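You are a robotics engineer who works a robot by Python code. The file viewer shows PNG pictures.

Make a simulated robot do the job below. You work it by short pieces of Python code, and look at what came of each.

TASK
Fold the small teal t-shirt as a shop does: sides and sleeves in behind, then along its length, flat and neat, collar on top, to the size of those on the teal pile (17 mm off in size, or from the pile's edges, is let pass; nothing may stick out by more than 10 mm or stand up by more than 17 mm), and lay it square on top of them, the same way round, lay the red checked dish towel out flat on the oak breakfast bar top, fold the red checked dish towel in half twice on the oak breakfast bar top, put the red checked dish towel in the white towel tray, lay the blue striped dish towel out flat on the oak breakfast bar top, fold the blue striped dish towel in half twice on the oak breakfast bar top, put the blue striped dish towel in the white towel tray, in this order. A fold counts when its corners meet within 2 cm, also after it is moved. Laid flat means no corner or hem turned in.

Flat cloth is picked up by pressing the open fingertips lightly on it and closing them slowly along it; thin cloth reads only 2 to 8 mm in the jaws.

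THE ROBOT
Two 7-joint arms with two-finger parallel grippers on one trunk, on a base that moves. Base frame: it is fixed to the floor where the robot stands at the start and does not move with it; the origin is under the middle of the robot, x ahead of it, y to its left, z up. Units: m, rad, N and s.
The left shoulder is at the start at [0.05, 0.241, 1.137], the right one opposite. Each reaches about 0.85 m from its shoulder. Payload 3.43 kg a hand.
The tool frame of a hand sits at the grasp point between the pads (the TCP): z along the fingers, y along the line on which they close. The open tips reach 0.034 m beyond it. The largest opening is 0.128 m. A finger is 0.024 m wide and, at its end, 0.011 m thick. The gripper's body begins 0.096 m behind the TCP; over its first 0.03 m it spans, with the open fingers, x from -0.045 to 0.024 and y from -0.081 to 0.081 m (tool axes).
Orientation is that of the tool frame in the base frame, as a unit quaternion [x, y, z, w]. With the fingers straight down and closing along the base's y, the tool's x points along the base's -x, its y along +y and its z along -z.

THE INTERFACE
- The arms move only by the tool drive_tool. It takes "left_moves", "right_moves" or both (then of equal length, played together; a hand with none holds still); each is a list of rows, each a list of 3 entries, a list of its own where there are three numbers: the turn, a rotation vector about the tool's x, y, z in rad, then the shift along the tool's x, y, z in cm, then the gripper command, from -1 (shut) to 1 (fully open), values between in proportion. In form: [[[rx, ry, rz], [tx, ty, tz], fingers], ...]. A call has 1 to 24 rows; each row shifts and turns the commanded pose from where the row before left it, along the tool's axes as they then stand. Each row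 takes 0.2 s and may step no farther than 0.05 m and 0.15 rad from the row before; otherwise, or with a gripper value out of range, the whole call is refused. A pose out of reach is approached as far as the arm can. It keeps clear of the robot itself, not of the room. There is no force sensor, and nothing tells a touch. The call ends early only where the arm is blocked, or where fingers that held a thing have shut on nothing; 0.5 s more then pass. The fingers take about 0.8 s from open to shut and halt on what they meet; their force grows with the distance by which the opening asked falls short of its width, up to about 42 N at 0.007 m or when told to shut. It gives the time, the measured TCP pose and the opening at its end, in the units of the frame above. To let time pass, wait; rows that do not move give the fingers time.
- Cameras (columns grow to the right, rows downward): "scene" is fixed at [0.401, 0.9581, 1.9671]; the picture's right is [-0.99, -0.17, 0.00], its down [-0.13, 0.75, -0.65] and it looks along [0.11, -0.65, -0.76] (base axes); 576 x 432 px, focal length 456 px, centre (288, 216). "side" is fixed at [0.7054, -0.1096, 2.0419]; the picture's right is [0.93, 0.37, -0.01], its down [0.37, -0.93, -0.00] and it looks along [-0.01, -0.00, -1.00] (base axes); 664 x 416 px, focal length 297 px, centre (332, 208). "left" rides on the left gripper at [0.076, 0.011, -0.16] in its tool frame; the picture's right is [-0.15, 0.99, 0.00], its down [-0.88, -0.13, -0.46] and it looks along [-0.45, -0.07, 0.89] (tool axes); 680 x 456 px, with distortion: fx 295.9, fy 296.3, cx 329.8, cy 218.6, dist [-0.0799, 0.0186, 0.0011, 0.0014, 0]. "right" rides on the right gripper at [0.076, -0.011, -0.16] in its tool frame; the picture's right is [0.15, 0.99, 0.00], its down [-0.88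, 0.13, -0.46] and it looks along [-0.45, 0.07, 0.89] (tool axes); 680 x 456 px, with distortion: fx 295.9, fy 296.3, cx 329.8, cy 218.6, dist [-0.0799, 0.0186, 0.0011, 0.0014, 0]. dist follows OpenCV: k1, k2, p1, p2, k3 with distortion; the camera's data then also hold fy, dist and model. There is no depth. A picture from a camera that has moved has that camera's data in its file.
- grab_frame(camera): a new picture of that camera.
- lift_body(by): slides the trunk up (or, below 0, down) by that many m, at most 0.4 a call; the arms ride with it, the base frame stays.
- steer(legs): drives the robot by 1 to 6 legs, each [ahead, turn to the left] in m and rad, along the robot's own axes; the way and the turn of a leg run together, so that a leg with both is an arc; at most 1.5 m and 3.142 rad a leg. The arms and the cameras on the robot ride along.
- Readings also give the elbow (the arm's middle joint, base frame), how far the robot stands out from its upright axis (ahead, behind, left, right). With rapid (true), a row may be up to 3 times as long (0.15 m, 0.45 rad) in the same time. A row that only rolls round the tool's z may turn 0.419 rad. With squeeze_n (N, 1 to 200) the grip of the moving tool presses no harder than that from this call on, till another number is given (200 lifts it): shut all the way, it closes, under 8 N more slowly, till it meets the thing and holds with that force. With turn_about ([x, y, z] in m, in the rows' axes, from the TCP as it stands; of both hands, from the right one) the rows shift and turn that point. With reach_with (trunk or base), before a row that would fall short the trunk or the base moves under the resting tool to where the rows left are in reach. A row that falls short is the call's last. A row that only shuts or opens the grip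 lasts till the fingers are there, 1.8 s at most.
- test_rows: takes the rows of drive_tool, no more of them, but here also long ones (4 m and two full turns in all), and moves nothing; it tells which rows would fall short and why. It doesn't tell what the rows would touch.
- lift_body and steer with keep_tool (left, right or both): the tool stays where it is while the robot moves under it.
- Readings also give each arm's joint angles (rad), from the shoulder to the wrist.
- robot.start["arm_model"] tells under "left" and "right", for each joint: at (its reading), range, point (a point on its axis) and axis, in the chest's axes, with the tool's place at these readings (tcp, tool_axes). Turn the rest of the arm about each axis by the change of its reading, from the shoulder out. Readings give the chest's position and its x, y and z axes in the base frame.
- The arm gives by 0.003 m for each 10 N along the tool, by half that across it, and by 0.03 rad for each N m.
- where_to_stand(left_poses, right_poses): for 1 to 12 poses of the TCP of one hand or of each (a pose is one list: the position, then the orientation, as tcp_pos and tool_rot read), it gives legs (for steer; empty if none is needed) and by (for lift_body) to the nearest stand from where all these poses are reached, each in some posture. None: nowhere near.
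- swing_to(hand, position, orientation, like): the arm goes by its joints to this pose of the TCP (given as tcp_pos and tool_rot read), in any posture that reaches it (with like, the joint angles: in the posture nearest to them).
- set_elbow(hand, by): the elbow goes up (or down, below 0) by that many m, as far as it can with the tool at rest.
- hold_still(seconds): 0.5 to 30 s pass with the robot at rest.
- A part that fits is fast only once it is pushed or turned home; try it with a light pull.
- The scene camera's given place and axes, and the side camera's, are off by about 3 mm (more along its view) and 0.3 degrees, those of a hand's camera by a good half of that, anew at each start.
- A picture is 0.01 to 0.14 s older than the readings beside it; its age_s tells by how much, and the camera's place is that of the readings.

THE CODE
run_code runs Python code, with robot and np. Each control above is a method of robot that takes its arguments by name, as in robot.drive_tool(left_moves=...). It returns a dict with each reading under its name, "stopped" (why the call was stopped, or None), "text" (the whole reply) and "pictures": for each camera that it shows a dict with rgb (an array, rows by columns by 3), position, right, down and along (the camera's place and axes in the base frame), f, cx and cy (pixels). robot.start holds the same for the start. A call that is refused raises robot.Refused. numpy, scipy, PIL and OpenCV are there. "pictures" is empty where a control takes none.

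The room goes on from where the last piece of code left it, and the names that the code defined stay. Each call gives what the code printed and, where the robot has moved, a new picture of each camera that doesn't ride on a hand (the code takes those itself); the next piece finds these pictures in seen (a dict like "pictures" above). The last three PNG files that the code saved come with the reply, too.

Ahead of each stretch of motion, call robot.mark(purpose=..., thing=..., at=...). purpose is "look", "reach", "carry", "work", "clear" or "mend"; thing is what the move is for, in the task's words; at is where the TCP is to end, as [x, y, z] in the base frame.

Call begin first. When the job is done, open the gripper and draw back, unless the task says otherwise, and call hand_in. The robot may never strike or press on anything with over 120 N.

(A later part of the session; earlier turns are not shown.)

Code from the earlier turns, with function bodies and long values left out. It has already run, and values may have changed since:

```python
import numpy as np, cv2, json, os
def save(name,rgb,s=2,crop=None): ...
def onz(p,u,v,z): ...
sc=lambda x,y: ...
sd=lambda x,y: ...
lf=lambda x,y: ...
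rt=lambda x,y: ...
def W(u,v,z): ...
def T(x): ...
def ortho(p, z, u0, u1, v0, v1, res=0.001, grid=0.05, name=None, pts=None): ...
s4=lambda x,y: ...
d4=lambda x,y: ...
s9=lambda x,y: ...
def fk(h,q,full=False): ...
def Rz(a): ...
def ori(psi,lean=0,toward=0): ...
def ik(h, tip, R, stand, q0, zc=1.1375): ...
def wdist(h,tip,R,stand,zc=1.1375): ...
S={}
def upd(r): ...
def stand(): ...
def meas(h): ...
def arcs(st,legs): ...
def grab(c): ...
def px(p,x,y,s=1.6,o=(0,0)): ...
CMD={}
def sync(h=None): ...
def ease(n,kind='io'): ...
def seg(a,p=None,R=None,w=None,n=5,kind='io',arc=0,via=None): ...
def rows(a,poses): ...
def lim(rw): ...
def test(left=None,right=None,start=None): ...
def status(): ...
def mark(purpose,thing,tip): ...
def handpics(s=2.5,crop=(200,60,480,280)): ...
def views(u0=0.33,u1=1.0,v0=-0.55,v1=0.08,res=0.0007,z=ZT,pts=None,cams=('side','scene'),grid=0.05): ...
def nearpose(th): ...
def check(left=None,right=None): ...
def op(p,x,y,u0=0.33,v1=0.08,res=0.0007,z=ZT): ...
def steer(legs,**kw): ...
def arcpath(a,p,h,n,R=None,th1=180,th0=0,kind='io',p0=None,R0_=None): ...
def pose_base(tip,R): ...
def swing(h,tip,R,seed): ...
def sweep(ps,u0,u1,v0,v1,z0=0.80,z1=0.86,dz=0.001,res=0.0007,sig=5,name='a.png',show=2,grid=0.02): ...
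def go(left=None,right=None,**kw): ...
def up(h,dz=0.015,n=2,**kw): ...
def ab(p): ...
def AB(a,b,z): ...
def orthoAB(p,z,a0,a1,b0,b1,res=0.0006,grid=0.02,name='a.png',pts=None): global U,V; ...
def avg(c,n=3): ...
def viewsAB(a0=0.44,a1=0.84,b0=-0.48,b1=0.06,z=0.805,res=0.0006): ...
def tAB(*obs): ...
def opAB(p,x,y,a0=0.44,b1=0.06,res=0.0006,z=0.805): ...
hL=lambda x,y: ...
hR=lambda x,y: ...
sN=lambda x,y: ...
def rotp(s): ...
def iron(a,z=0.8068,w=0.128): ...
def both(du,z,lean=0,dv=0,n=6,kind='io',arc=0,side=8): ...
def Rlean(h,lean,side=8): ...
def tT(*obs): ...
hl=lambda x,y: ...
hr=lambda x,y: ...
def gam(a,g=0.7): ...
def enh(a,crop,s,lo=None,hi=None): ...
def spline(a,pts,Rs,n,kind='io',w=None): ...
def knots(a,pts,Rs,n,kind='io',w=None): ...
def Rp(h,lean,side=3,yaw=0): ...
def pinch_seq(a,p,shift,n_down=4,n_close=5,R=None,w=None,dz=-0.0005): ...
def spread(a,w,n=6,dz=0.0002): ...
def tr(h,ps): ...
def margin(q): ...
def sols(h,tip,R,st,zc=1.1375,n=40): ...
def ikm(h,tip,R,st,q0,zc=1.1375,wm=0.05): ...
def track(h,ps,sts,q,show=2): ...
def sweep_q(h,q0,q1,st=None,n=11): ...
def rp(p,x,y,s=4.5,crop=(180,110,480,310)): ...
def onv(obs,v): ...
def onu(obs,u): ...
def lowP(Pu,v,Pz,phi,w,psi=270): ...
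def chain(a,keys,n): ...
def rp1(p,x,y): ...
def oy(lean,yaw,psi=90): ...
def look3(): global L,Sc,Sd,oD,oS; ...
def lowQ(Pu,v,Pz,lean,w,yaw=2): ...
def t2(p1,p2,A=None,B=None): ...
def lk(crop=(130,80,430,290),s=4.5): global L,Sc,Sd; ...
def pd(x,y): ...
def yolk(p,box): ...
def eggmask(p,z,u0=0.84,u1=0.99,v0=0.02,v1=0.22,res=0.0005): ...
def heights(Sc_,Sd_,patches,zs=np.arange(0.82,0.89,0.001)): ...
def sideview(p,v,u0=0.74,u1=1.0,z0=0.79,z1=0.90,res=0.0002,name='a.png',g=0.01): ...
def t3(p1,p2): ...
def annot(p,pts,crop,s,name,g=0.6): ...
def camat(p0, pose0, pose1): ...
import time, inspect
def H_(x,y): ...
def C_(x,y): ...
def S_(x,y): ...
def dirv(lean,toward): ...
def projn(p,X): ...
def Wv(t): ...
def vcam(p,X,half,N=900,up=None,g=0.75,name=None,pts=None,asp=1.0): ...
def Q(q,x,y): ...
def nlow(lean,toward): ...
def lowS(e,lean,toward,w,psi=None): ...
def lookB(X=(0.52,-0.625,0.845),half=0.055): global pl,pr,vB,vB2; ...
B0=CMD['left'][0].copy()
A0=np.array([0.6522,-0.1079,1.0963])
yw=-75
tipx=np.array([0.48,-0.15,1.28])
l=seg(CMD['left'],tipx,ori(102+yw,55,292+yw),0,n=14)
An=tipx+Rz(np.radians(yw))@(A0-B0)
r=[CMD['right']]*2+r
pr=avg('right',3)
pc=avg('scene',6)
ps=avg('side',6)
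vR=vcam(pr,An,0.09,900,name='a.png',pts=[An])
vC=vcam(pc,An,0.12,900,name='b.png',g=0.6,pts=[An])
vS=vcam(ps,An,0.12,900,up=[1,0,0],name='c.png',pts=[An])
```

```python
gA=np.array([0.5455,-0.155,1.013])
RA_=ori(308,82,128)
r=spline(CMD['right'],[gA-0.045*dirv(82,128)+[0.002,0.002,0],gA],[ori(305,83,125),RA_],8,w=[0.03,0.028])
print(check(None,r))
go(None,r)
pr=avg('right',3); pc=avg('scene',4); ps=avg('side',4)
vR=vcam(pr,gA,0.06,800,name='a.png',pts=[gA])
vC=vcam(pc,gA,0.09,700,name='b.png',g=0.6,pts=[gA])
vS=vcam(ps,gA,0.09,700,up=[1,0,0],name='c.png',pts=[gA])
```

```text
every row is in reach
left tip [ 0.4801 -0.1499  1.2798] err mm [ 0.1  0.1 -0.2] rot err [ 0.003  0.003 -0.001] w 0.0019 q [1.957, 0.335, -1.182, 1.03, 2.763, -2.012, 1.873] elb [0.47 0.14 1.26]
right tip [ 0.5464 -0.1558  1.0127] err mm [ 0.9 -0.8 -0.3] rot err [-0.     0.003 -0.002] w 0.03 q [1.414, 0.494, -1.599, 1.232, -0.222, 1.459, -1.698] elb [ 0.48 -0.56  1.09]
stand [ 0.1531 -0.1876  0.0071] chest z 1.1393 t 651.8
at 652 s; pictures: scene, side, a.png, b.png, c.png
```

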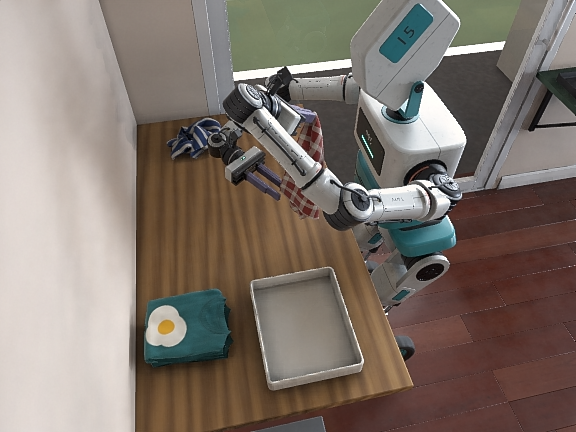

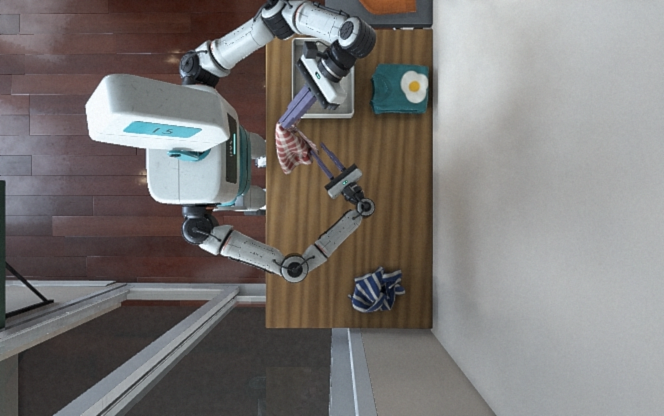

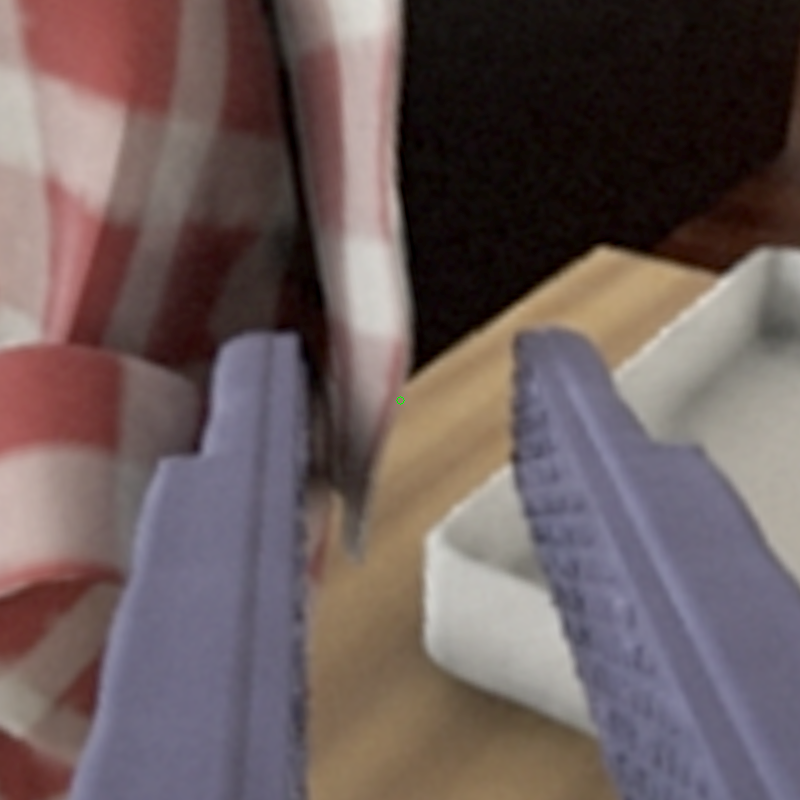

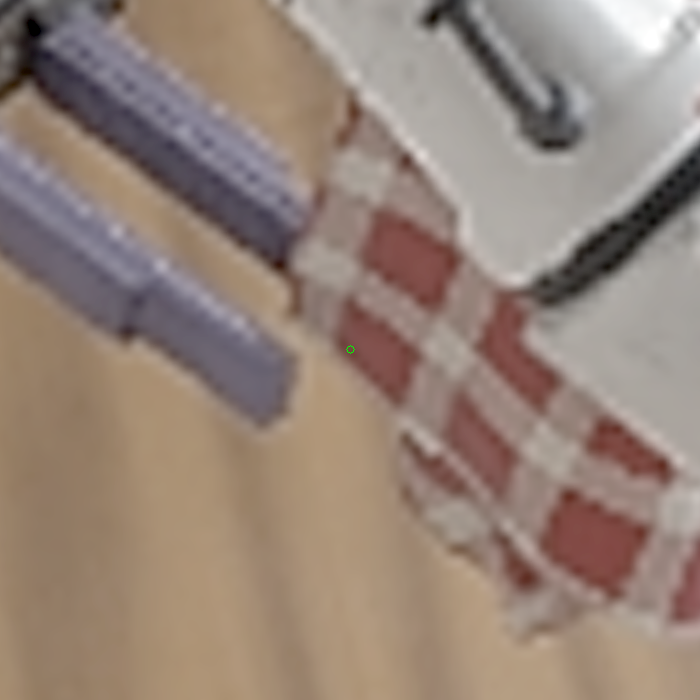

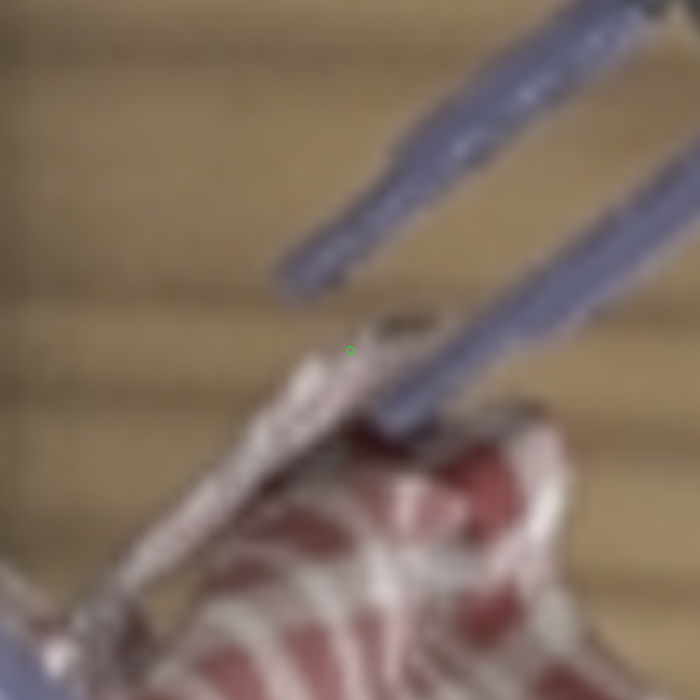

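```python
mark('reach','red checked dish towel, corner',gA)
r=seg(CMD['right'],gA+np.array([-0.004,-0.001,0.002]),RA_,0,n=4,kind='l'); r.append(r[-1])
go(None,r)
qr=np.array(S['right_joint angles']); ql=np.array(S['left_joint angles'])
for tp,o in [([0.62,-0.33,1.44],(275,50,10)),([0.62,-0.33,1.44],(275,65,10)),([0.62,-0.33,1.44],(285,65,25)),([0.60,-0.30,1.44],(290,70,20))]:
    q,e_,el=ik('right',np.array(tp),ori(*o),stand(),np.array([2.5,0.8,-1.7,1.3,-1.3,1.8,-1.0]))
    print('R',tp,o,q.round(2),round(float(e_),4),el.round(2))
for tp,o in [([0.6,-0.26,0.96],(90,85,270)),([0.6,-0.26,0.96],(110,85,290)),([0.6,-0.26,0.96],(135,85,315)),([0.6,-0.26,0.96],(70,85,250))]:
    q,e_,el=ik('left',np.array(tp),ori(*o),stand(),np.array([1.4,0.5,-1.4,1.5,2.5,-0.9,2.0]))
    print('L',tp,o,q.round(2),round(float(e_),4),el.round(2))
```

```text
left tip [ 0.4801 -0.15    1.2798] err mm [ 0.1  0.  -0.2] rot err [ 0.003  0.003 -0.001] w 0.0019 q [1.957, 0.335, -1.182, 1.03, 2.763, -2.012, 1.873] elb [0.47 0.14 1.26]
right tip [ 0.5429 -0.1568  1.0148] err mm [ 1.4 -0.8 -0.2] rot err [-0.     0.003 -0.002] w 0.0021 q [1.415, 0.506, -1.597, 1.255, -0.222, 1.45, -1.693] elb [ 0.48 -0.56  1.1 ]
stand [ 0.1531 -0.1876  0.0071] chest z 1.1393 t 653.5
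R [0.62, -0.33, 1.44] (275, 50, 10) [ 2.71  0.48 -1.55  1.21 -1.29  1.7  -0.82] 0.0 [ 0.32 -0.55  1.4 ]
R [0.62, -0.33, 1.44] (275, 65, 10) [ 2.7   0.66 -1.51  1.59 -1.48  1.51 -0.62] 0.0 [ 0.31 -0.6   1.37]
R [0.62, -0.33, 1.44] (285, 65, 25) [ 2.62  0.78 -1.45  1.57 -1.33  1.39 -0.81] 0.0 [ 0.32 -0.63  1.34]
R [0.6, -0.3, 1.44] (290, 70, 20) [ 2.66  0.75 -1.44  1.73 -1.46  1.38 -0.73] 0.0 [ 0.32 -0.62  1.35]
L [0.6, -0.26, 0.96] (90, 85, 270) [ 0.96  0.7  -1.24  1.71  2.55 -0.64  1.66] 0.0 [0.41 0.24 1.  ]
L [0.6, -0.26, 0.96] (110, 85, 290) [ 1.02  0.82 -1.47  2.06  2.37  0.01  1.87] 0.0 [0.39 0.27 1.02]
L [0.6, -0.26, 0.96] (135, 85, 315) [ 0.99  0.66 -1.63  2.29  2.64  0.86  1.5 ] 0.0 [0.41 0.23 1.  ]
L [0.6, -0.26, 0.96] (70, 85, 250) [ 1.09  0.47 -1.27  1.25  2.65 -1.19  1.53] 0.0 [0.46 0.18 1.01]
at 654 s; pictures: scene, side
```

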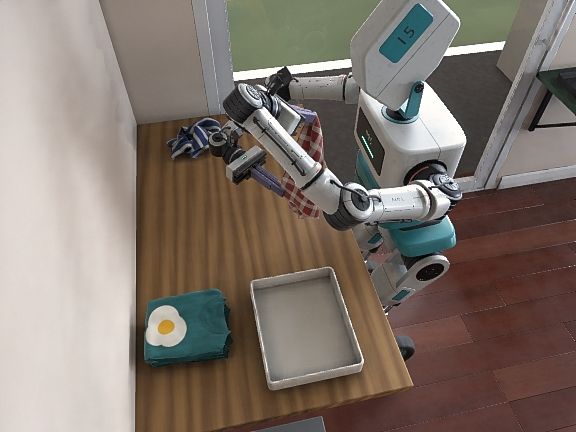

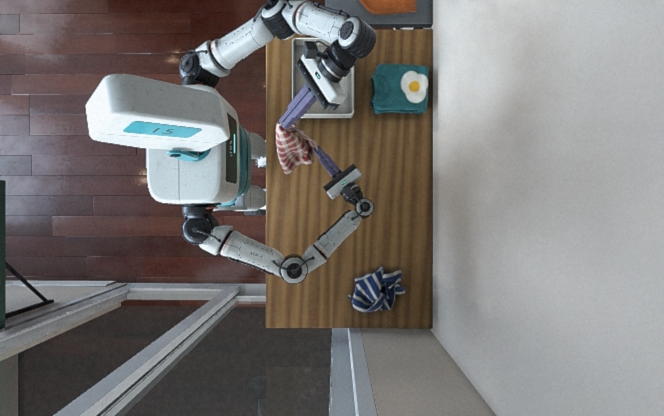

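```python
l=seg(CMD['left'],np.array([0.58,-0.14,1.25]),ori(80,55,270),0,n=14)
r=spline(CMD['right'],[np.array([0.60,-0.30,1.09]),np.array([0.61,-0.42,1.29])],[ori(295,65,108),ori(278,38,50)],14)
print([round(float(np.linalg.norm(a[0]-b[0])),3) for a,b in zip(l,r)],check(l,r))
mark('work','red checked dish towel, spread out',r[-1][0])
go(l,r)
time.sleep(3)
pr=avg('right',3); pl=avg('left',3); pc=avg('scene',4); ps=avg('side',4)
vC=vcam(pc,[0.58,-0.25,1.1],0.25,900,name='a.png',g=0.6)
vS=vcam(ps,[0.58,-0.25,1.15],0.25,800,up=[1,0,0],name='b.png')
save('c.png',np.hstack([gam(pl['rgb'],0.8),gam(pr['rgb'],0.8)]),1.1)
```

```text
[0.266, 0.261, 0.256, 0.252, 0.25, 0.248, 0.246, 0.244, 0.245, 0.249, 0.256, 0.265, 0.275, 0.284] every row is in reach
left tip [ 0.5791 -0.1491  1.2535] err mm [-0.9 -9.1  3.5] rot err [-0.037 -0.003 -0.007] w 0.0019 q [1.934, 0.775, -1.225, 1.548, 2.435, -1.326, 2.4] elb [0.41 0.26 1.23]
right tip [ 0.6098 -0.4113  1.2887] err mm [-0.2  8.7 -1.3] rot err [ 0.004 -0.002  0.01 ] w 0.0021 q [2.456, 0.944, -1.583, 1.442, -0.939, 1.649, -0.969] elb [ 0.33 -0.67  1.29]
stand [ 0.1531 -0.1876  0.0071] chest z 1.1387 t 656.9
at 665 s; pictures: scene, side, a.png, b.png, c.png
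```

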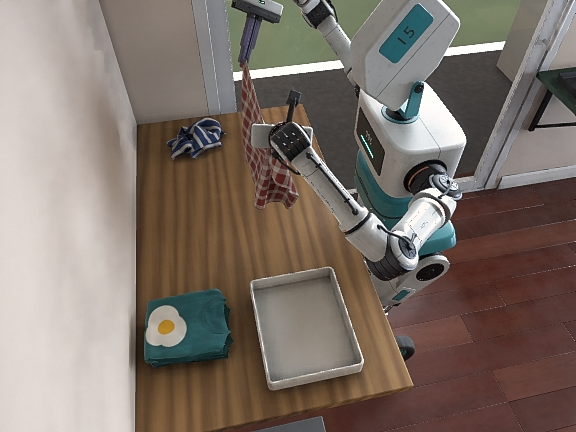

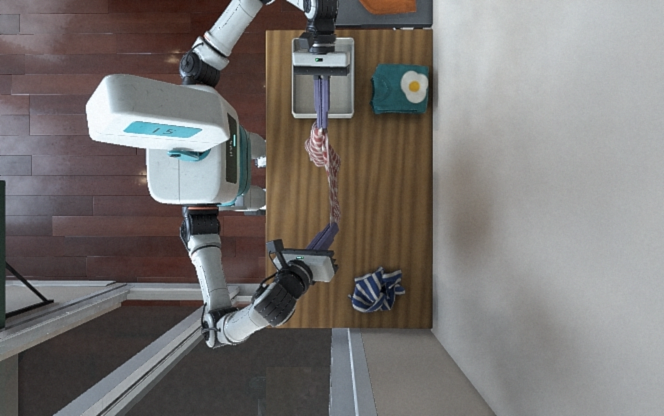

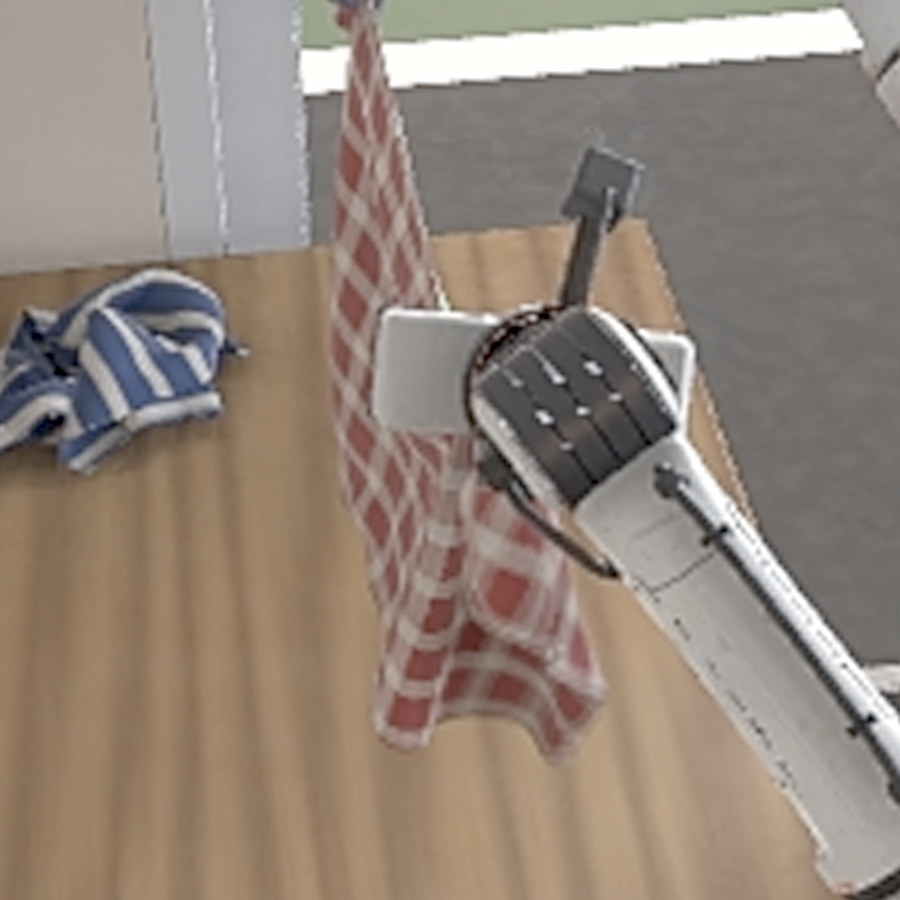

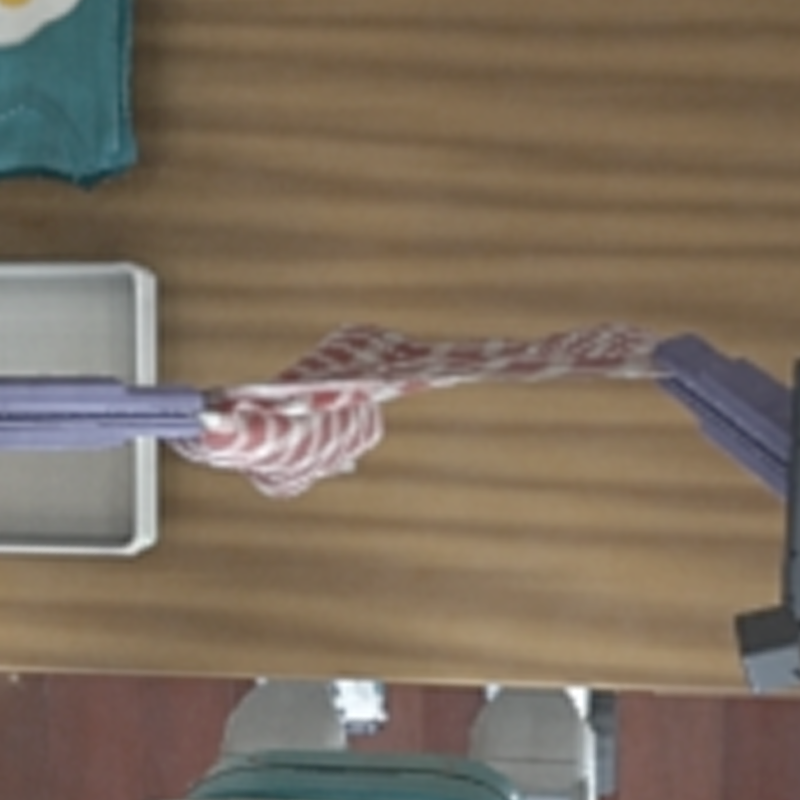

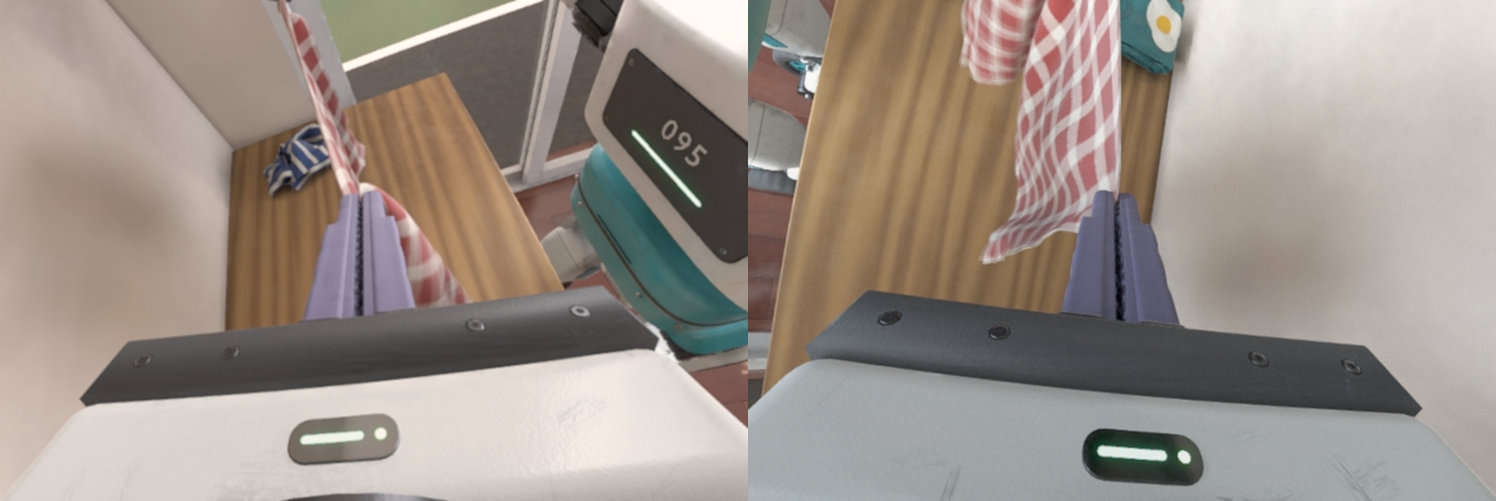

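```python
l=seg(CMD['left'],np.array([0.60,-0.215,1.21]),ori(85,68,270),0,n=8)
r=spline(CMD['right'],[np.array([0.612,-0.375,1.345]),np.array([0.62,-0.33,1.42])],[ori(280,46,30),ori(282,60,18)],8)
print([round(float(np.linalg.norm(a[0]-b[0])),3) for a,b in zip(l,r)])
l+=seg(l[-1],np.array([0.60,-0.21,1.21]),None,0.04,n=3,kind='l')
l+=spline(l[-1],[np.array([0.60,-0.15,1.18]),np.array([0.60,-0.16,1.00])],[ori(87,75,270),ori(90,84,270)],10,w=[0.045,0.045])
r+=[r[-1]]*(len(l)-len(r))
print(check(l,r))
mark('reach','red checked dish towel, second corner',l[-1][0])
go(l,r)
time.sleep(3.2)
print(robot.hold_still(seconds=1.5)['t'])
```

```text
[0.272, 0.256, 0.24, 0.229, 0.225, 0.228, 0.234, 0.24]
every row is in reach
left tip [ 0.5996 -0.1597  1.    ] err mm [-0.4  0.3 -0. ] rot err [-0.004 -0.     0.001] w 0.0456 q [0.862, 0.906, -0.986, 1.754, 2.546, -0.883, 1.74] elb [0.36 0.29 1.01]
right tip [ 0.6211 -0.3308  1.4195] err mm [ 1.1 -0.8 -0.5] rot err [ 0.002 -0.001 -0.004] w 0.0021 q [2.688, 0.717, -1.555, 1.573, -1.333, 1.445, -0.766] elb [ 0.31 -0.62  1.36]
stand [ 0.1531 -0.1876  0.0071] chest z 1.1397 t 669.3
674.3
at 675 s; pictures: scene, side
```

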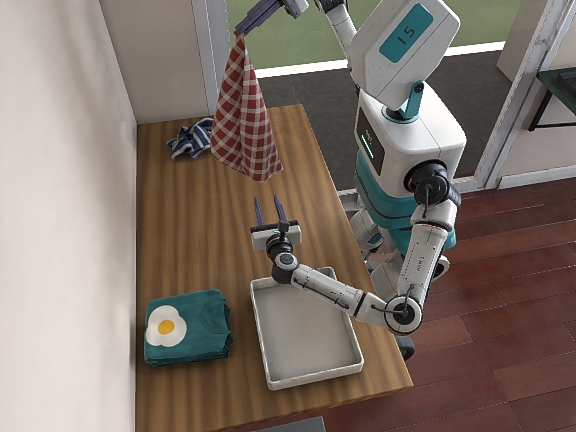

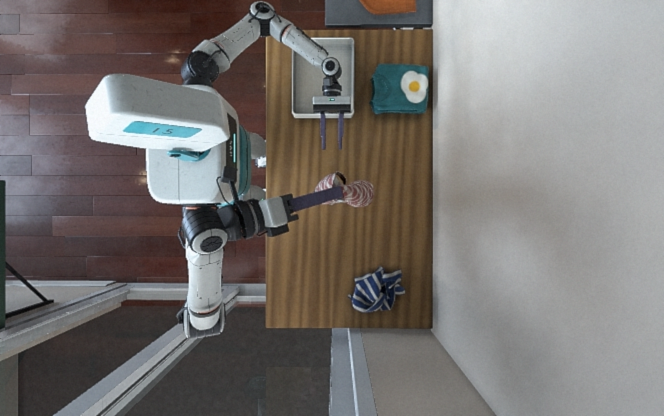

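```python
pl=avg('left',3); pc=avg('scene',4); ps=avg('side',4)
X=np.array([0.62,-0.31,1.08])
vL=vcam(pl,X,0.16,800,name='a.png',asp=1.4)
vC=vcam(pc,X,0.16,800,name='b.png',g=0.6,asp=1.4)
vS=vcam(ps,X,0.16,800,up=[1,0,0],name='c.png')
```

```text
at 675 s; pictures: a.png, b.png, c.png
```

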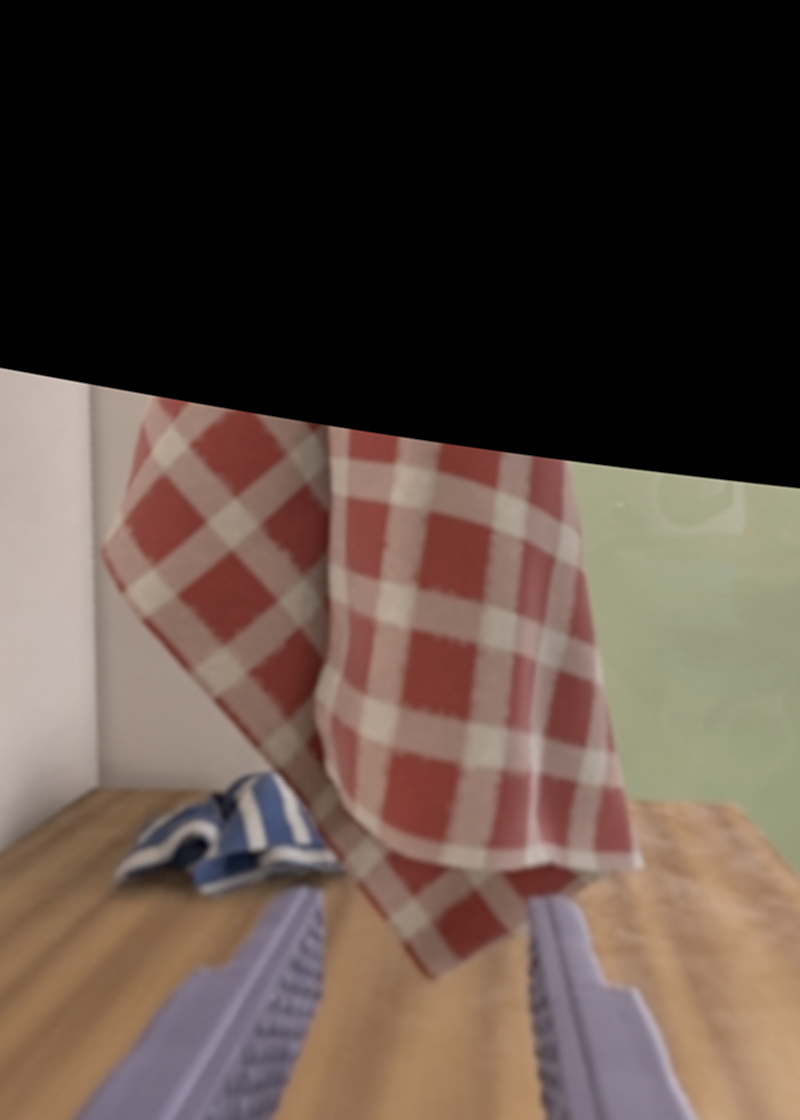

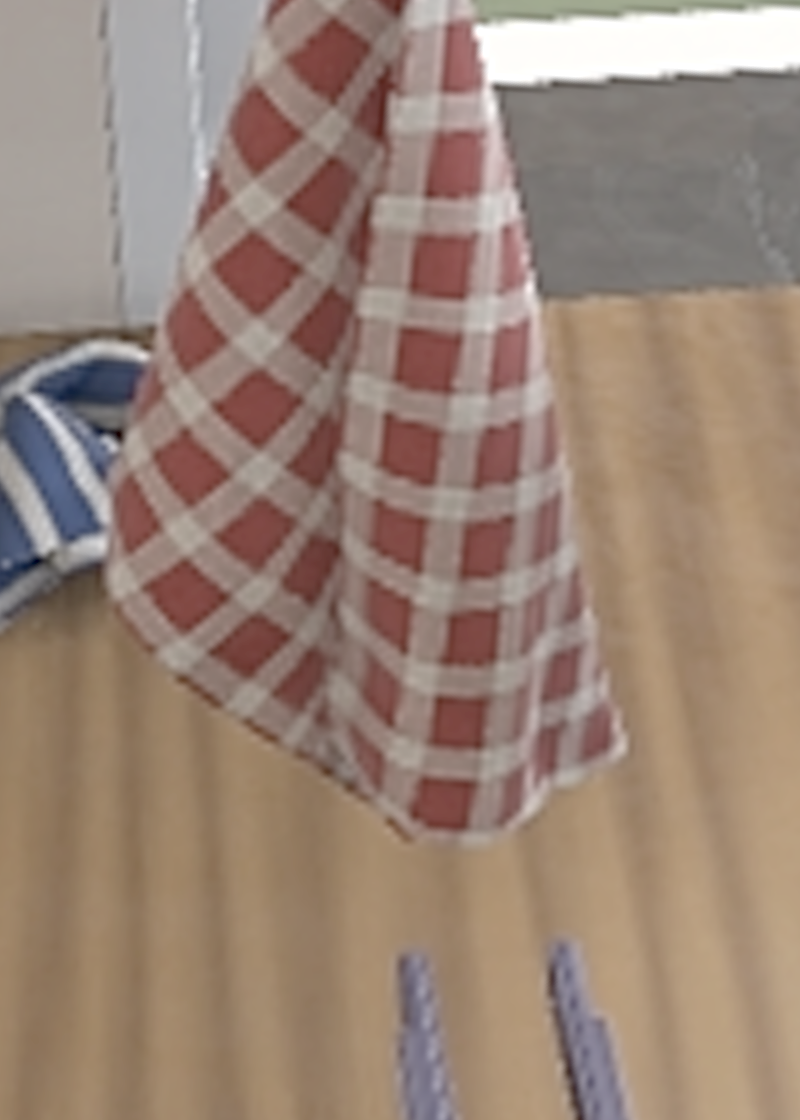

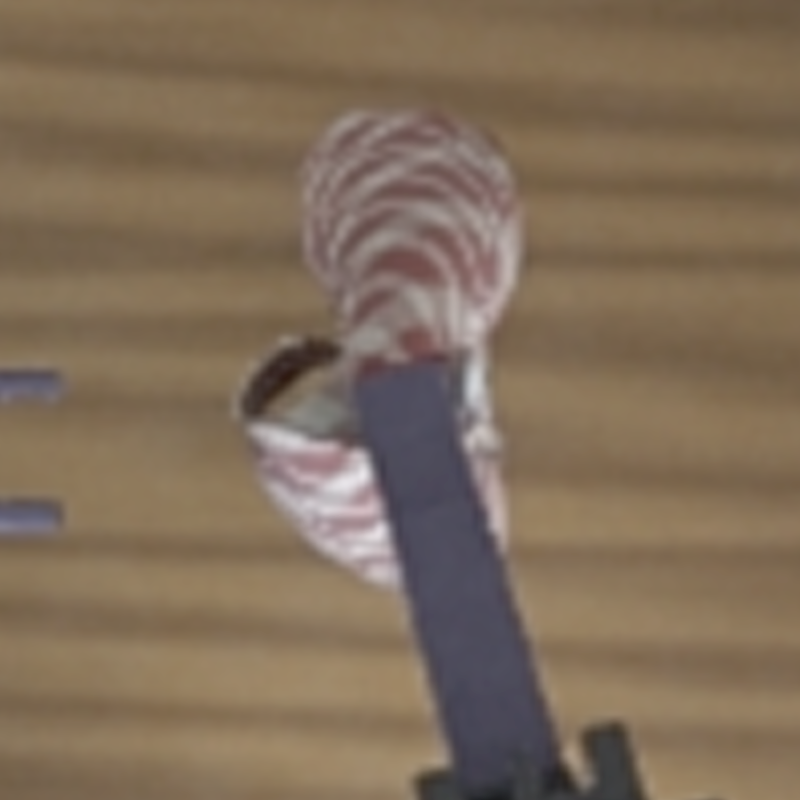

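```python
pl=avg('left',8); pc=avg('scene',12); ps=avg('side',12)
X=np.array([0.625,-0.27,1.02])
vL=vcam(pl,X,0.07,900,name='a.png')
vC=vcam(pc,X,0.08,900,name='b.png',g=0.6)
vS=vcam(ps,X,0.08,900,up=[1,0,0],name='c.png',g=0.6)
```

```text
at 675 s; pictures: a.png, b.png, c.png
```

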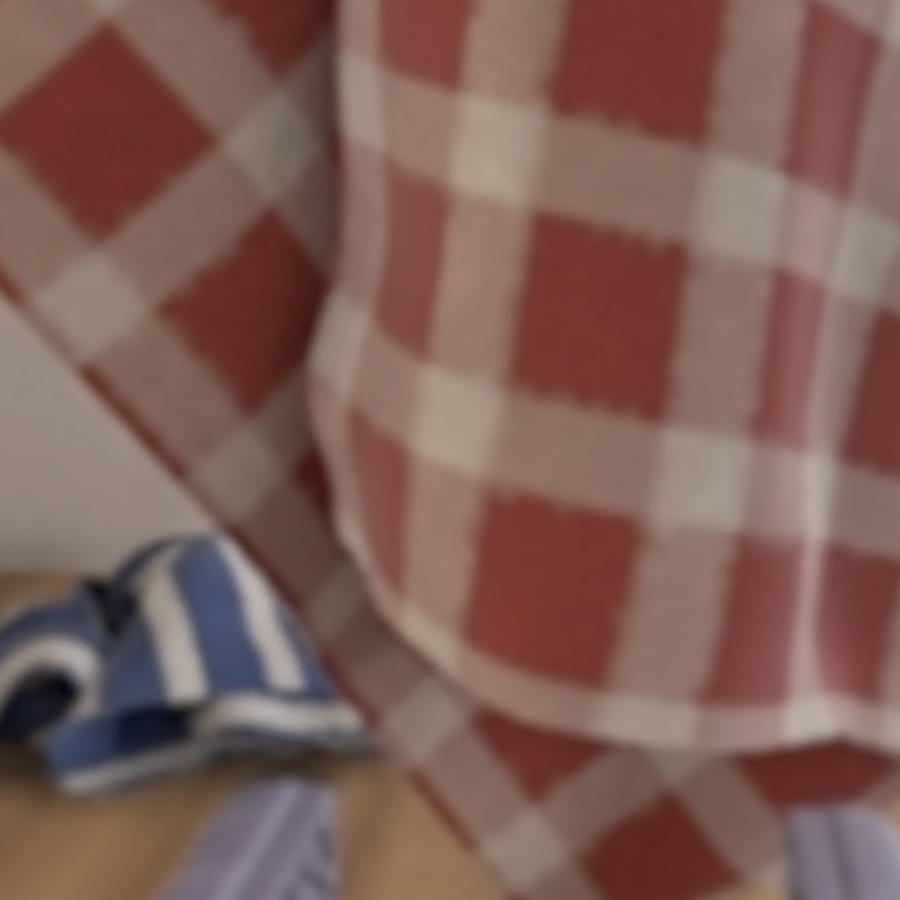

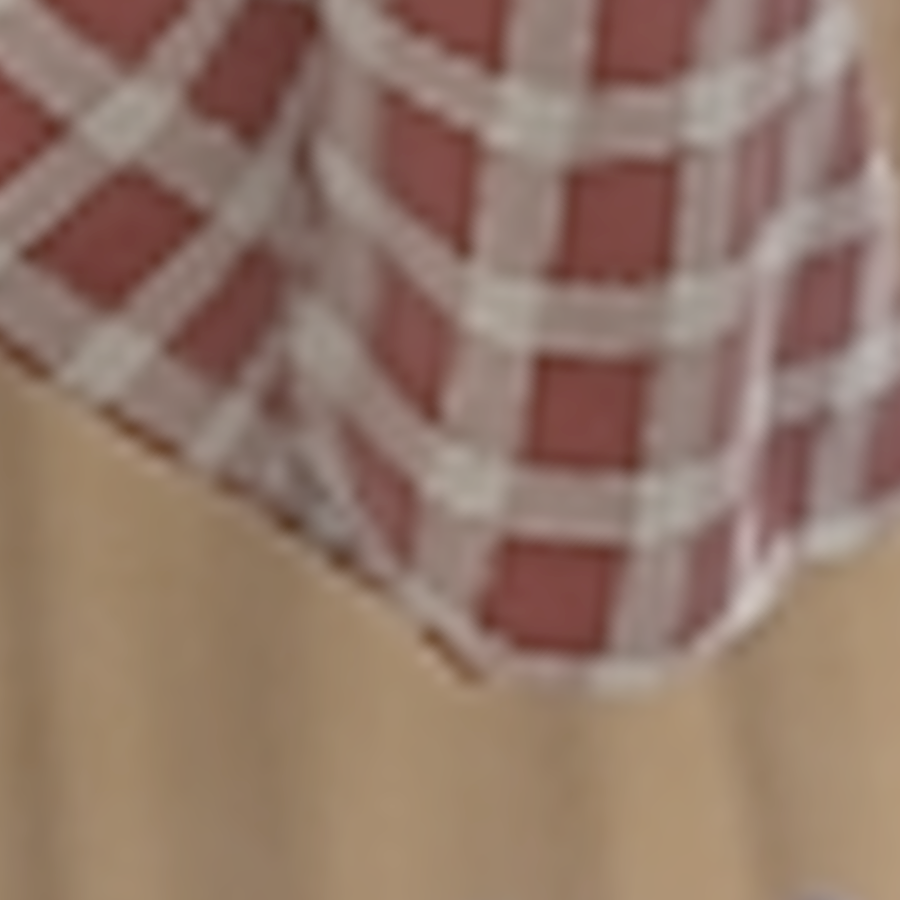

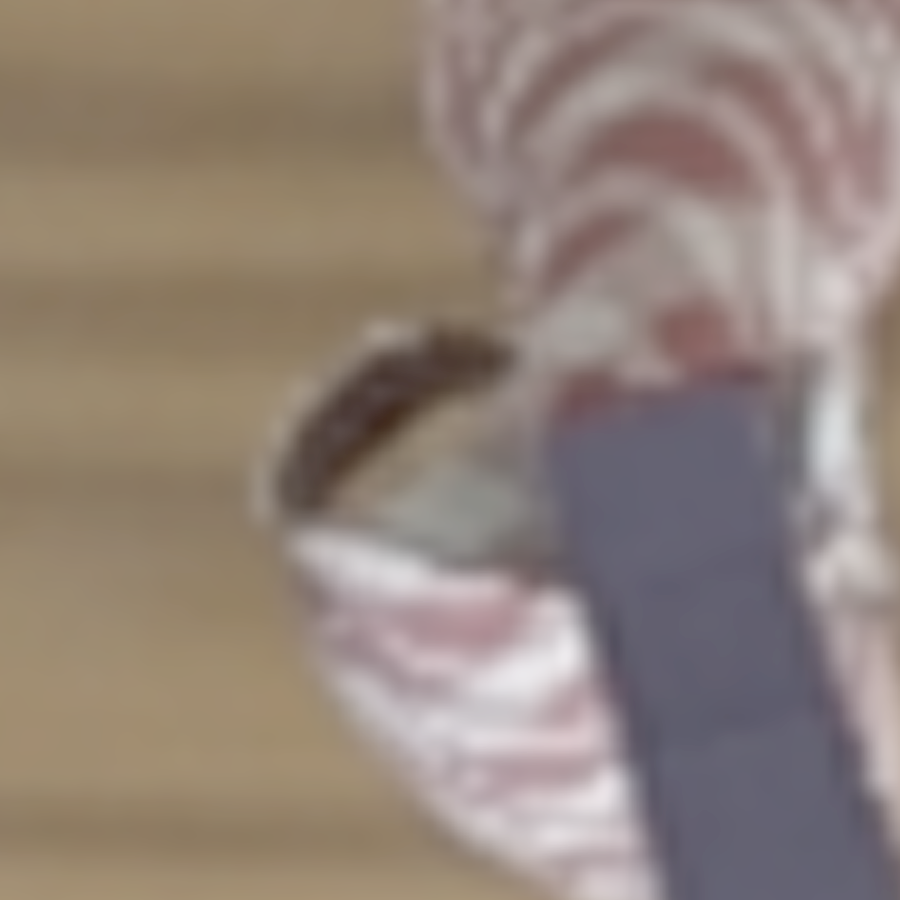

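```python
for nm,a_,b_ in [('c2r2',(455,420),(470,490)),('c1r2',(338,350),(320,345)),('c3r2',(700,475),(680,500)),('c2r3',(500,150),(505,310)),('c1r3',(362,100),(340,190)),('c3r3',(740,205),(705,305)),('c3r1',(650,720),(630,680)),('c2r1',(430,650),(430,620)),('B',(335,520),(297,432)),('pan1',(90,305),(110,365)),('pan2',(275,145),(255,195)),('pan3',(238,475),(225,432))]:
    print(nm,tT(Q(vL,*a_),Q(vC,*b_)))
for x,y in [(260,490),(380,330),(510,345),(450,420),(300,550)]: print(T(onz(vS,x,y,1.02)).round(4))
```

```text
c2r2 (array([ 0.6227, -0.25  ,  1.0293]), [0.0009, 0.0009])
c1r2 (array([ 0.6461, -0.2875,  1.0317]), [0.0004, 0.0004])
c3r2 (array([ 0.5864, -0.2503,  1.0225]), [0.0001, 0.0001])
c2r3 (array([ 0.6165, -0.2534,  1.0679]), [0.0007, 0.0007])
c1r3 (array([ 0.6417, -0.283 ,  1.0723]), [0.0013, 0.0013])
c3r3 (array([ 0.5818, -0.2593,  1.0602]), [0.0002, 0.0002])
c3r1 (array([ 0.5941, -0.2422,  0.9874]), [0.0016, 0.0016])
c2r1 (array([ 0.6283, -0.2586,  0.9904]), [0.0017, 0.0017])
B (array([ 0.6495, -0.3007,  0.9987]), [0.0005, 0.0005])
pan1 (array([ 0.6842, -0.2768,  1.0402]), [0.0004, 0.0004])
pan2 (array([ 0.6568, -0.2917,  1.0645]), [0.0005, 0.0005])
pan3 (array([ 0.6637, -0.2903,  1.0093]), [0.0, 0.0])
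[ 0.6179 -0.236   1.02  ]
[ 0.6464 -0.2575  1.02  ]
[ 0.6436 -0.2807  1.02  ]
[ 0.6303 -0.27    1.02  ]
[ 0.6072 -0.2432  1.02  ]
at 675 s; pictures: none, as the robot has not moved
```

```python
r=seg(CMD['right'],np.array([0.63,-0.33,1.42]),ori(368,72,25),0,n=9)
print(check(None,r))
mark('work','red checked dish towel, uncurl corner',r[-1][0])
go(None,r)
time.sleep(3.3)
robot.hold_still(seconds=1.0)
time.sleep(2)
pl=avg('left',3); pc=avg('scene',4); ps=avg('side',4)
X=np.array([0.62,-0.31,1.08])
vL=vcam(pl,X+[0,0,-0.06],0.16,800,name='a.png')
vC=vcam(pc,X+[0,0,0.08],0.16,800,name='b.png',g=0.6,asp=1.4)
vS=vcam(ps,X,0.16,800,up=[1,0,0],name='c.png')
```

```text
every row is in reach
left tip [ 0.6    -0.1596  0.9998] err mm [ 0.   0.4 -0.2] rot err [-0.002 -0.001  0.001] w 0.0456 q [0.866, 0.904, -0.988, 1.752, 2.545, -0.883, 1.742] elb [0.36 0.29 1.02]
right tip [ 0.6311 -0.3311  1.4197] err mm [ 1.1 -1.1 -0.3] rot err [-0.002 -0.003 -0.002] w 0.0021 q [2.569, 0.902, -1.471, 1.789, -1.459, 1.213, -2.157] elb [ 0.31 -0.66  1.32]
stand [ 0.1531 -0.1876  0.0071] chest z 1.14 t 678.4
at 684 s; pictures: scene, side, a.png, b.png, c.png
```

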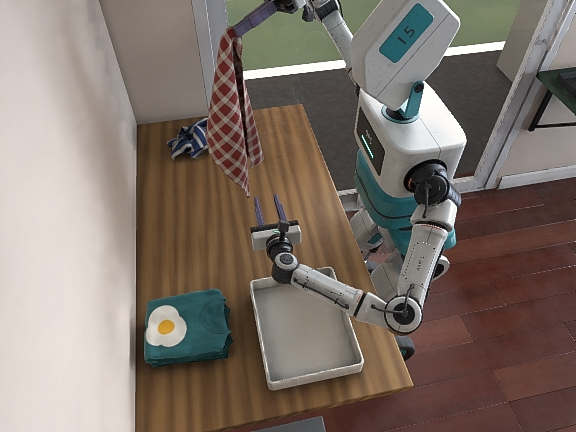

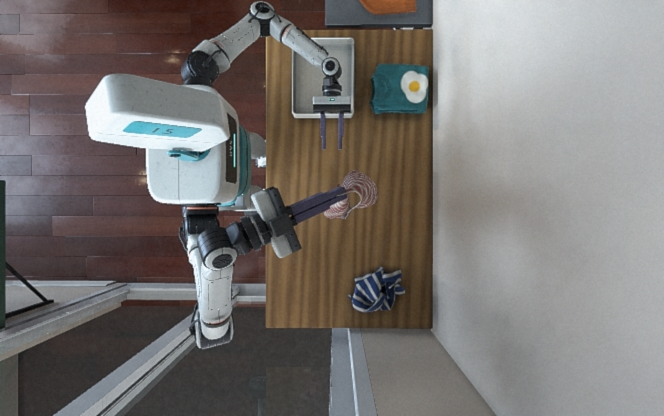

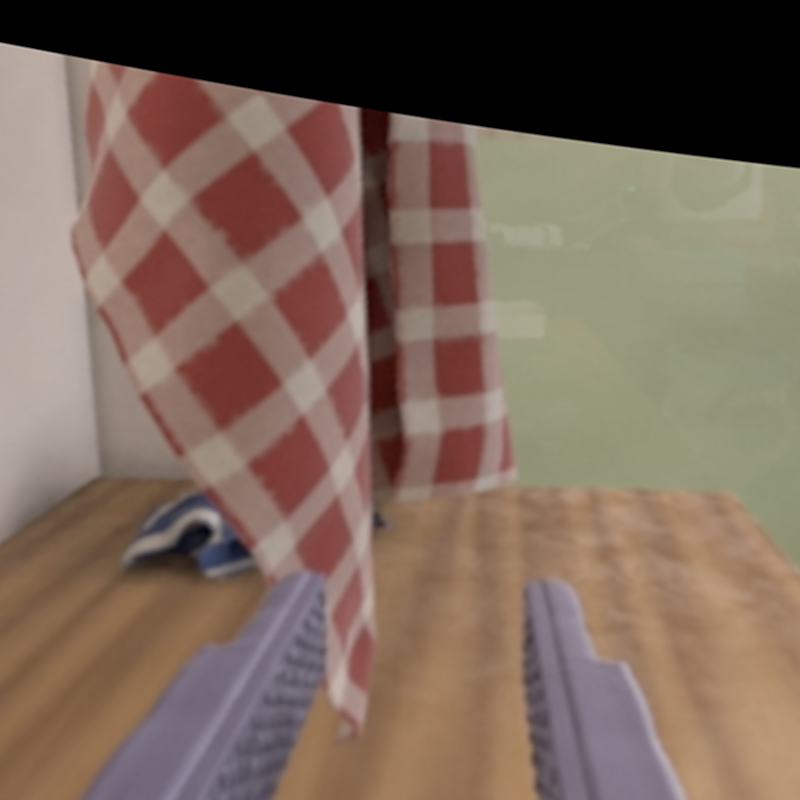

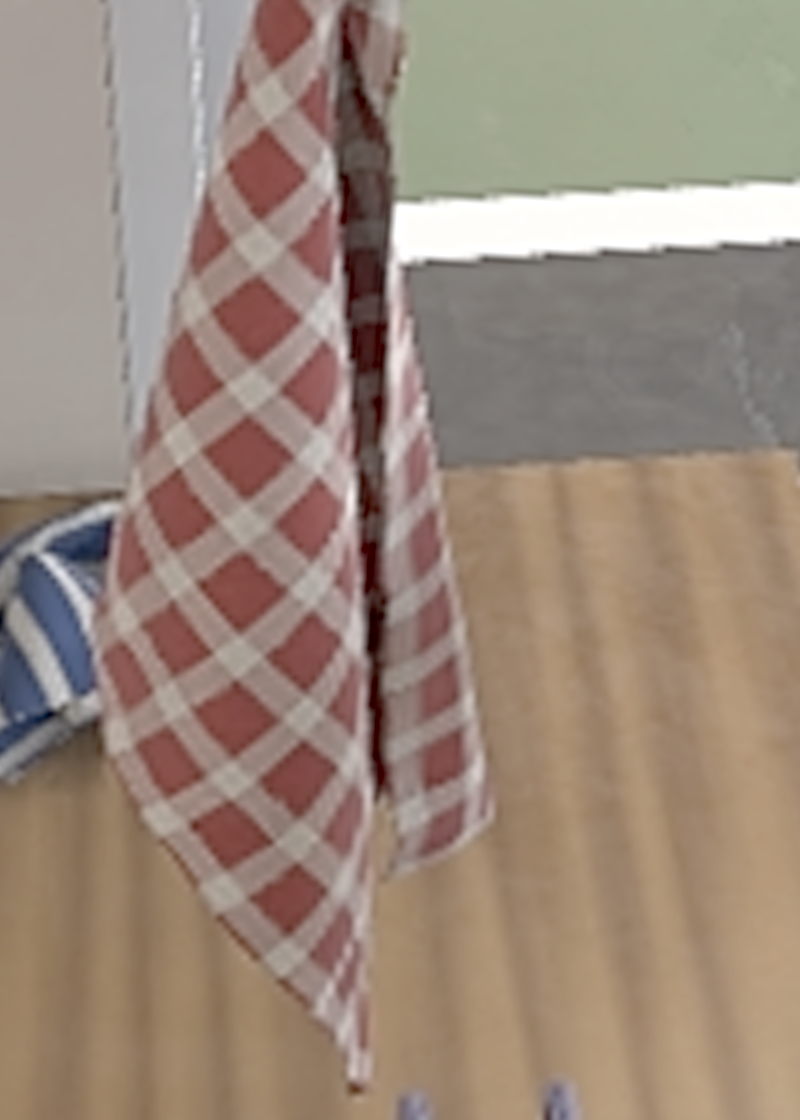

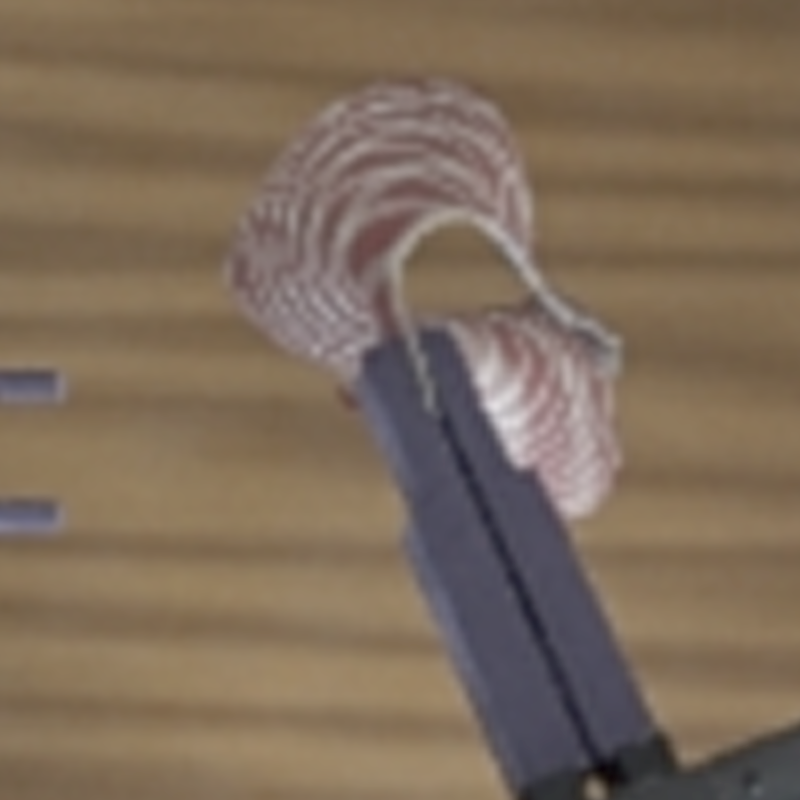

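```python
pl=avg('left',8); pc=avg('scene',12); pr=avg('right',6)
X=np.array([0.615,-0.345,1.02])
vL=vcam(pl,X,0.07,900,name='a.png')
vC=vcam(pc,X,0.08,900,name='b.png',g=0.6)
save('c.png',gam(pr['rgb'],0.8),1.5)
```

```text
at 684 s; pictures: a.png, b.png, c.png
```

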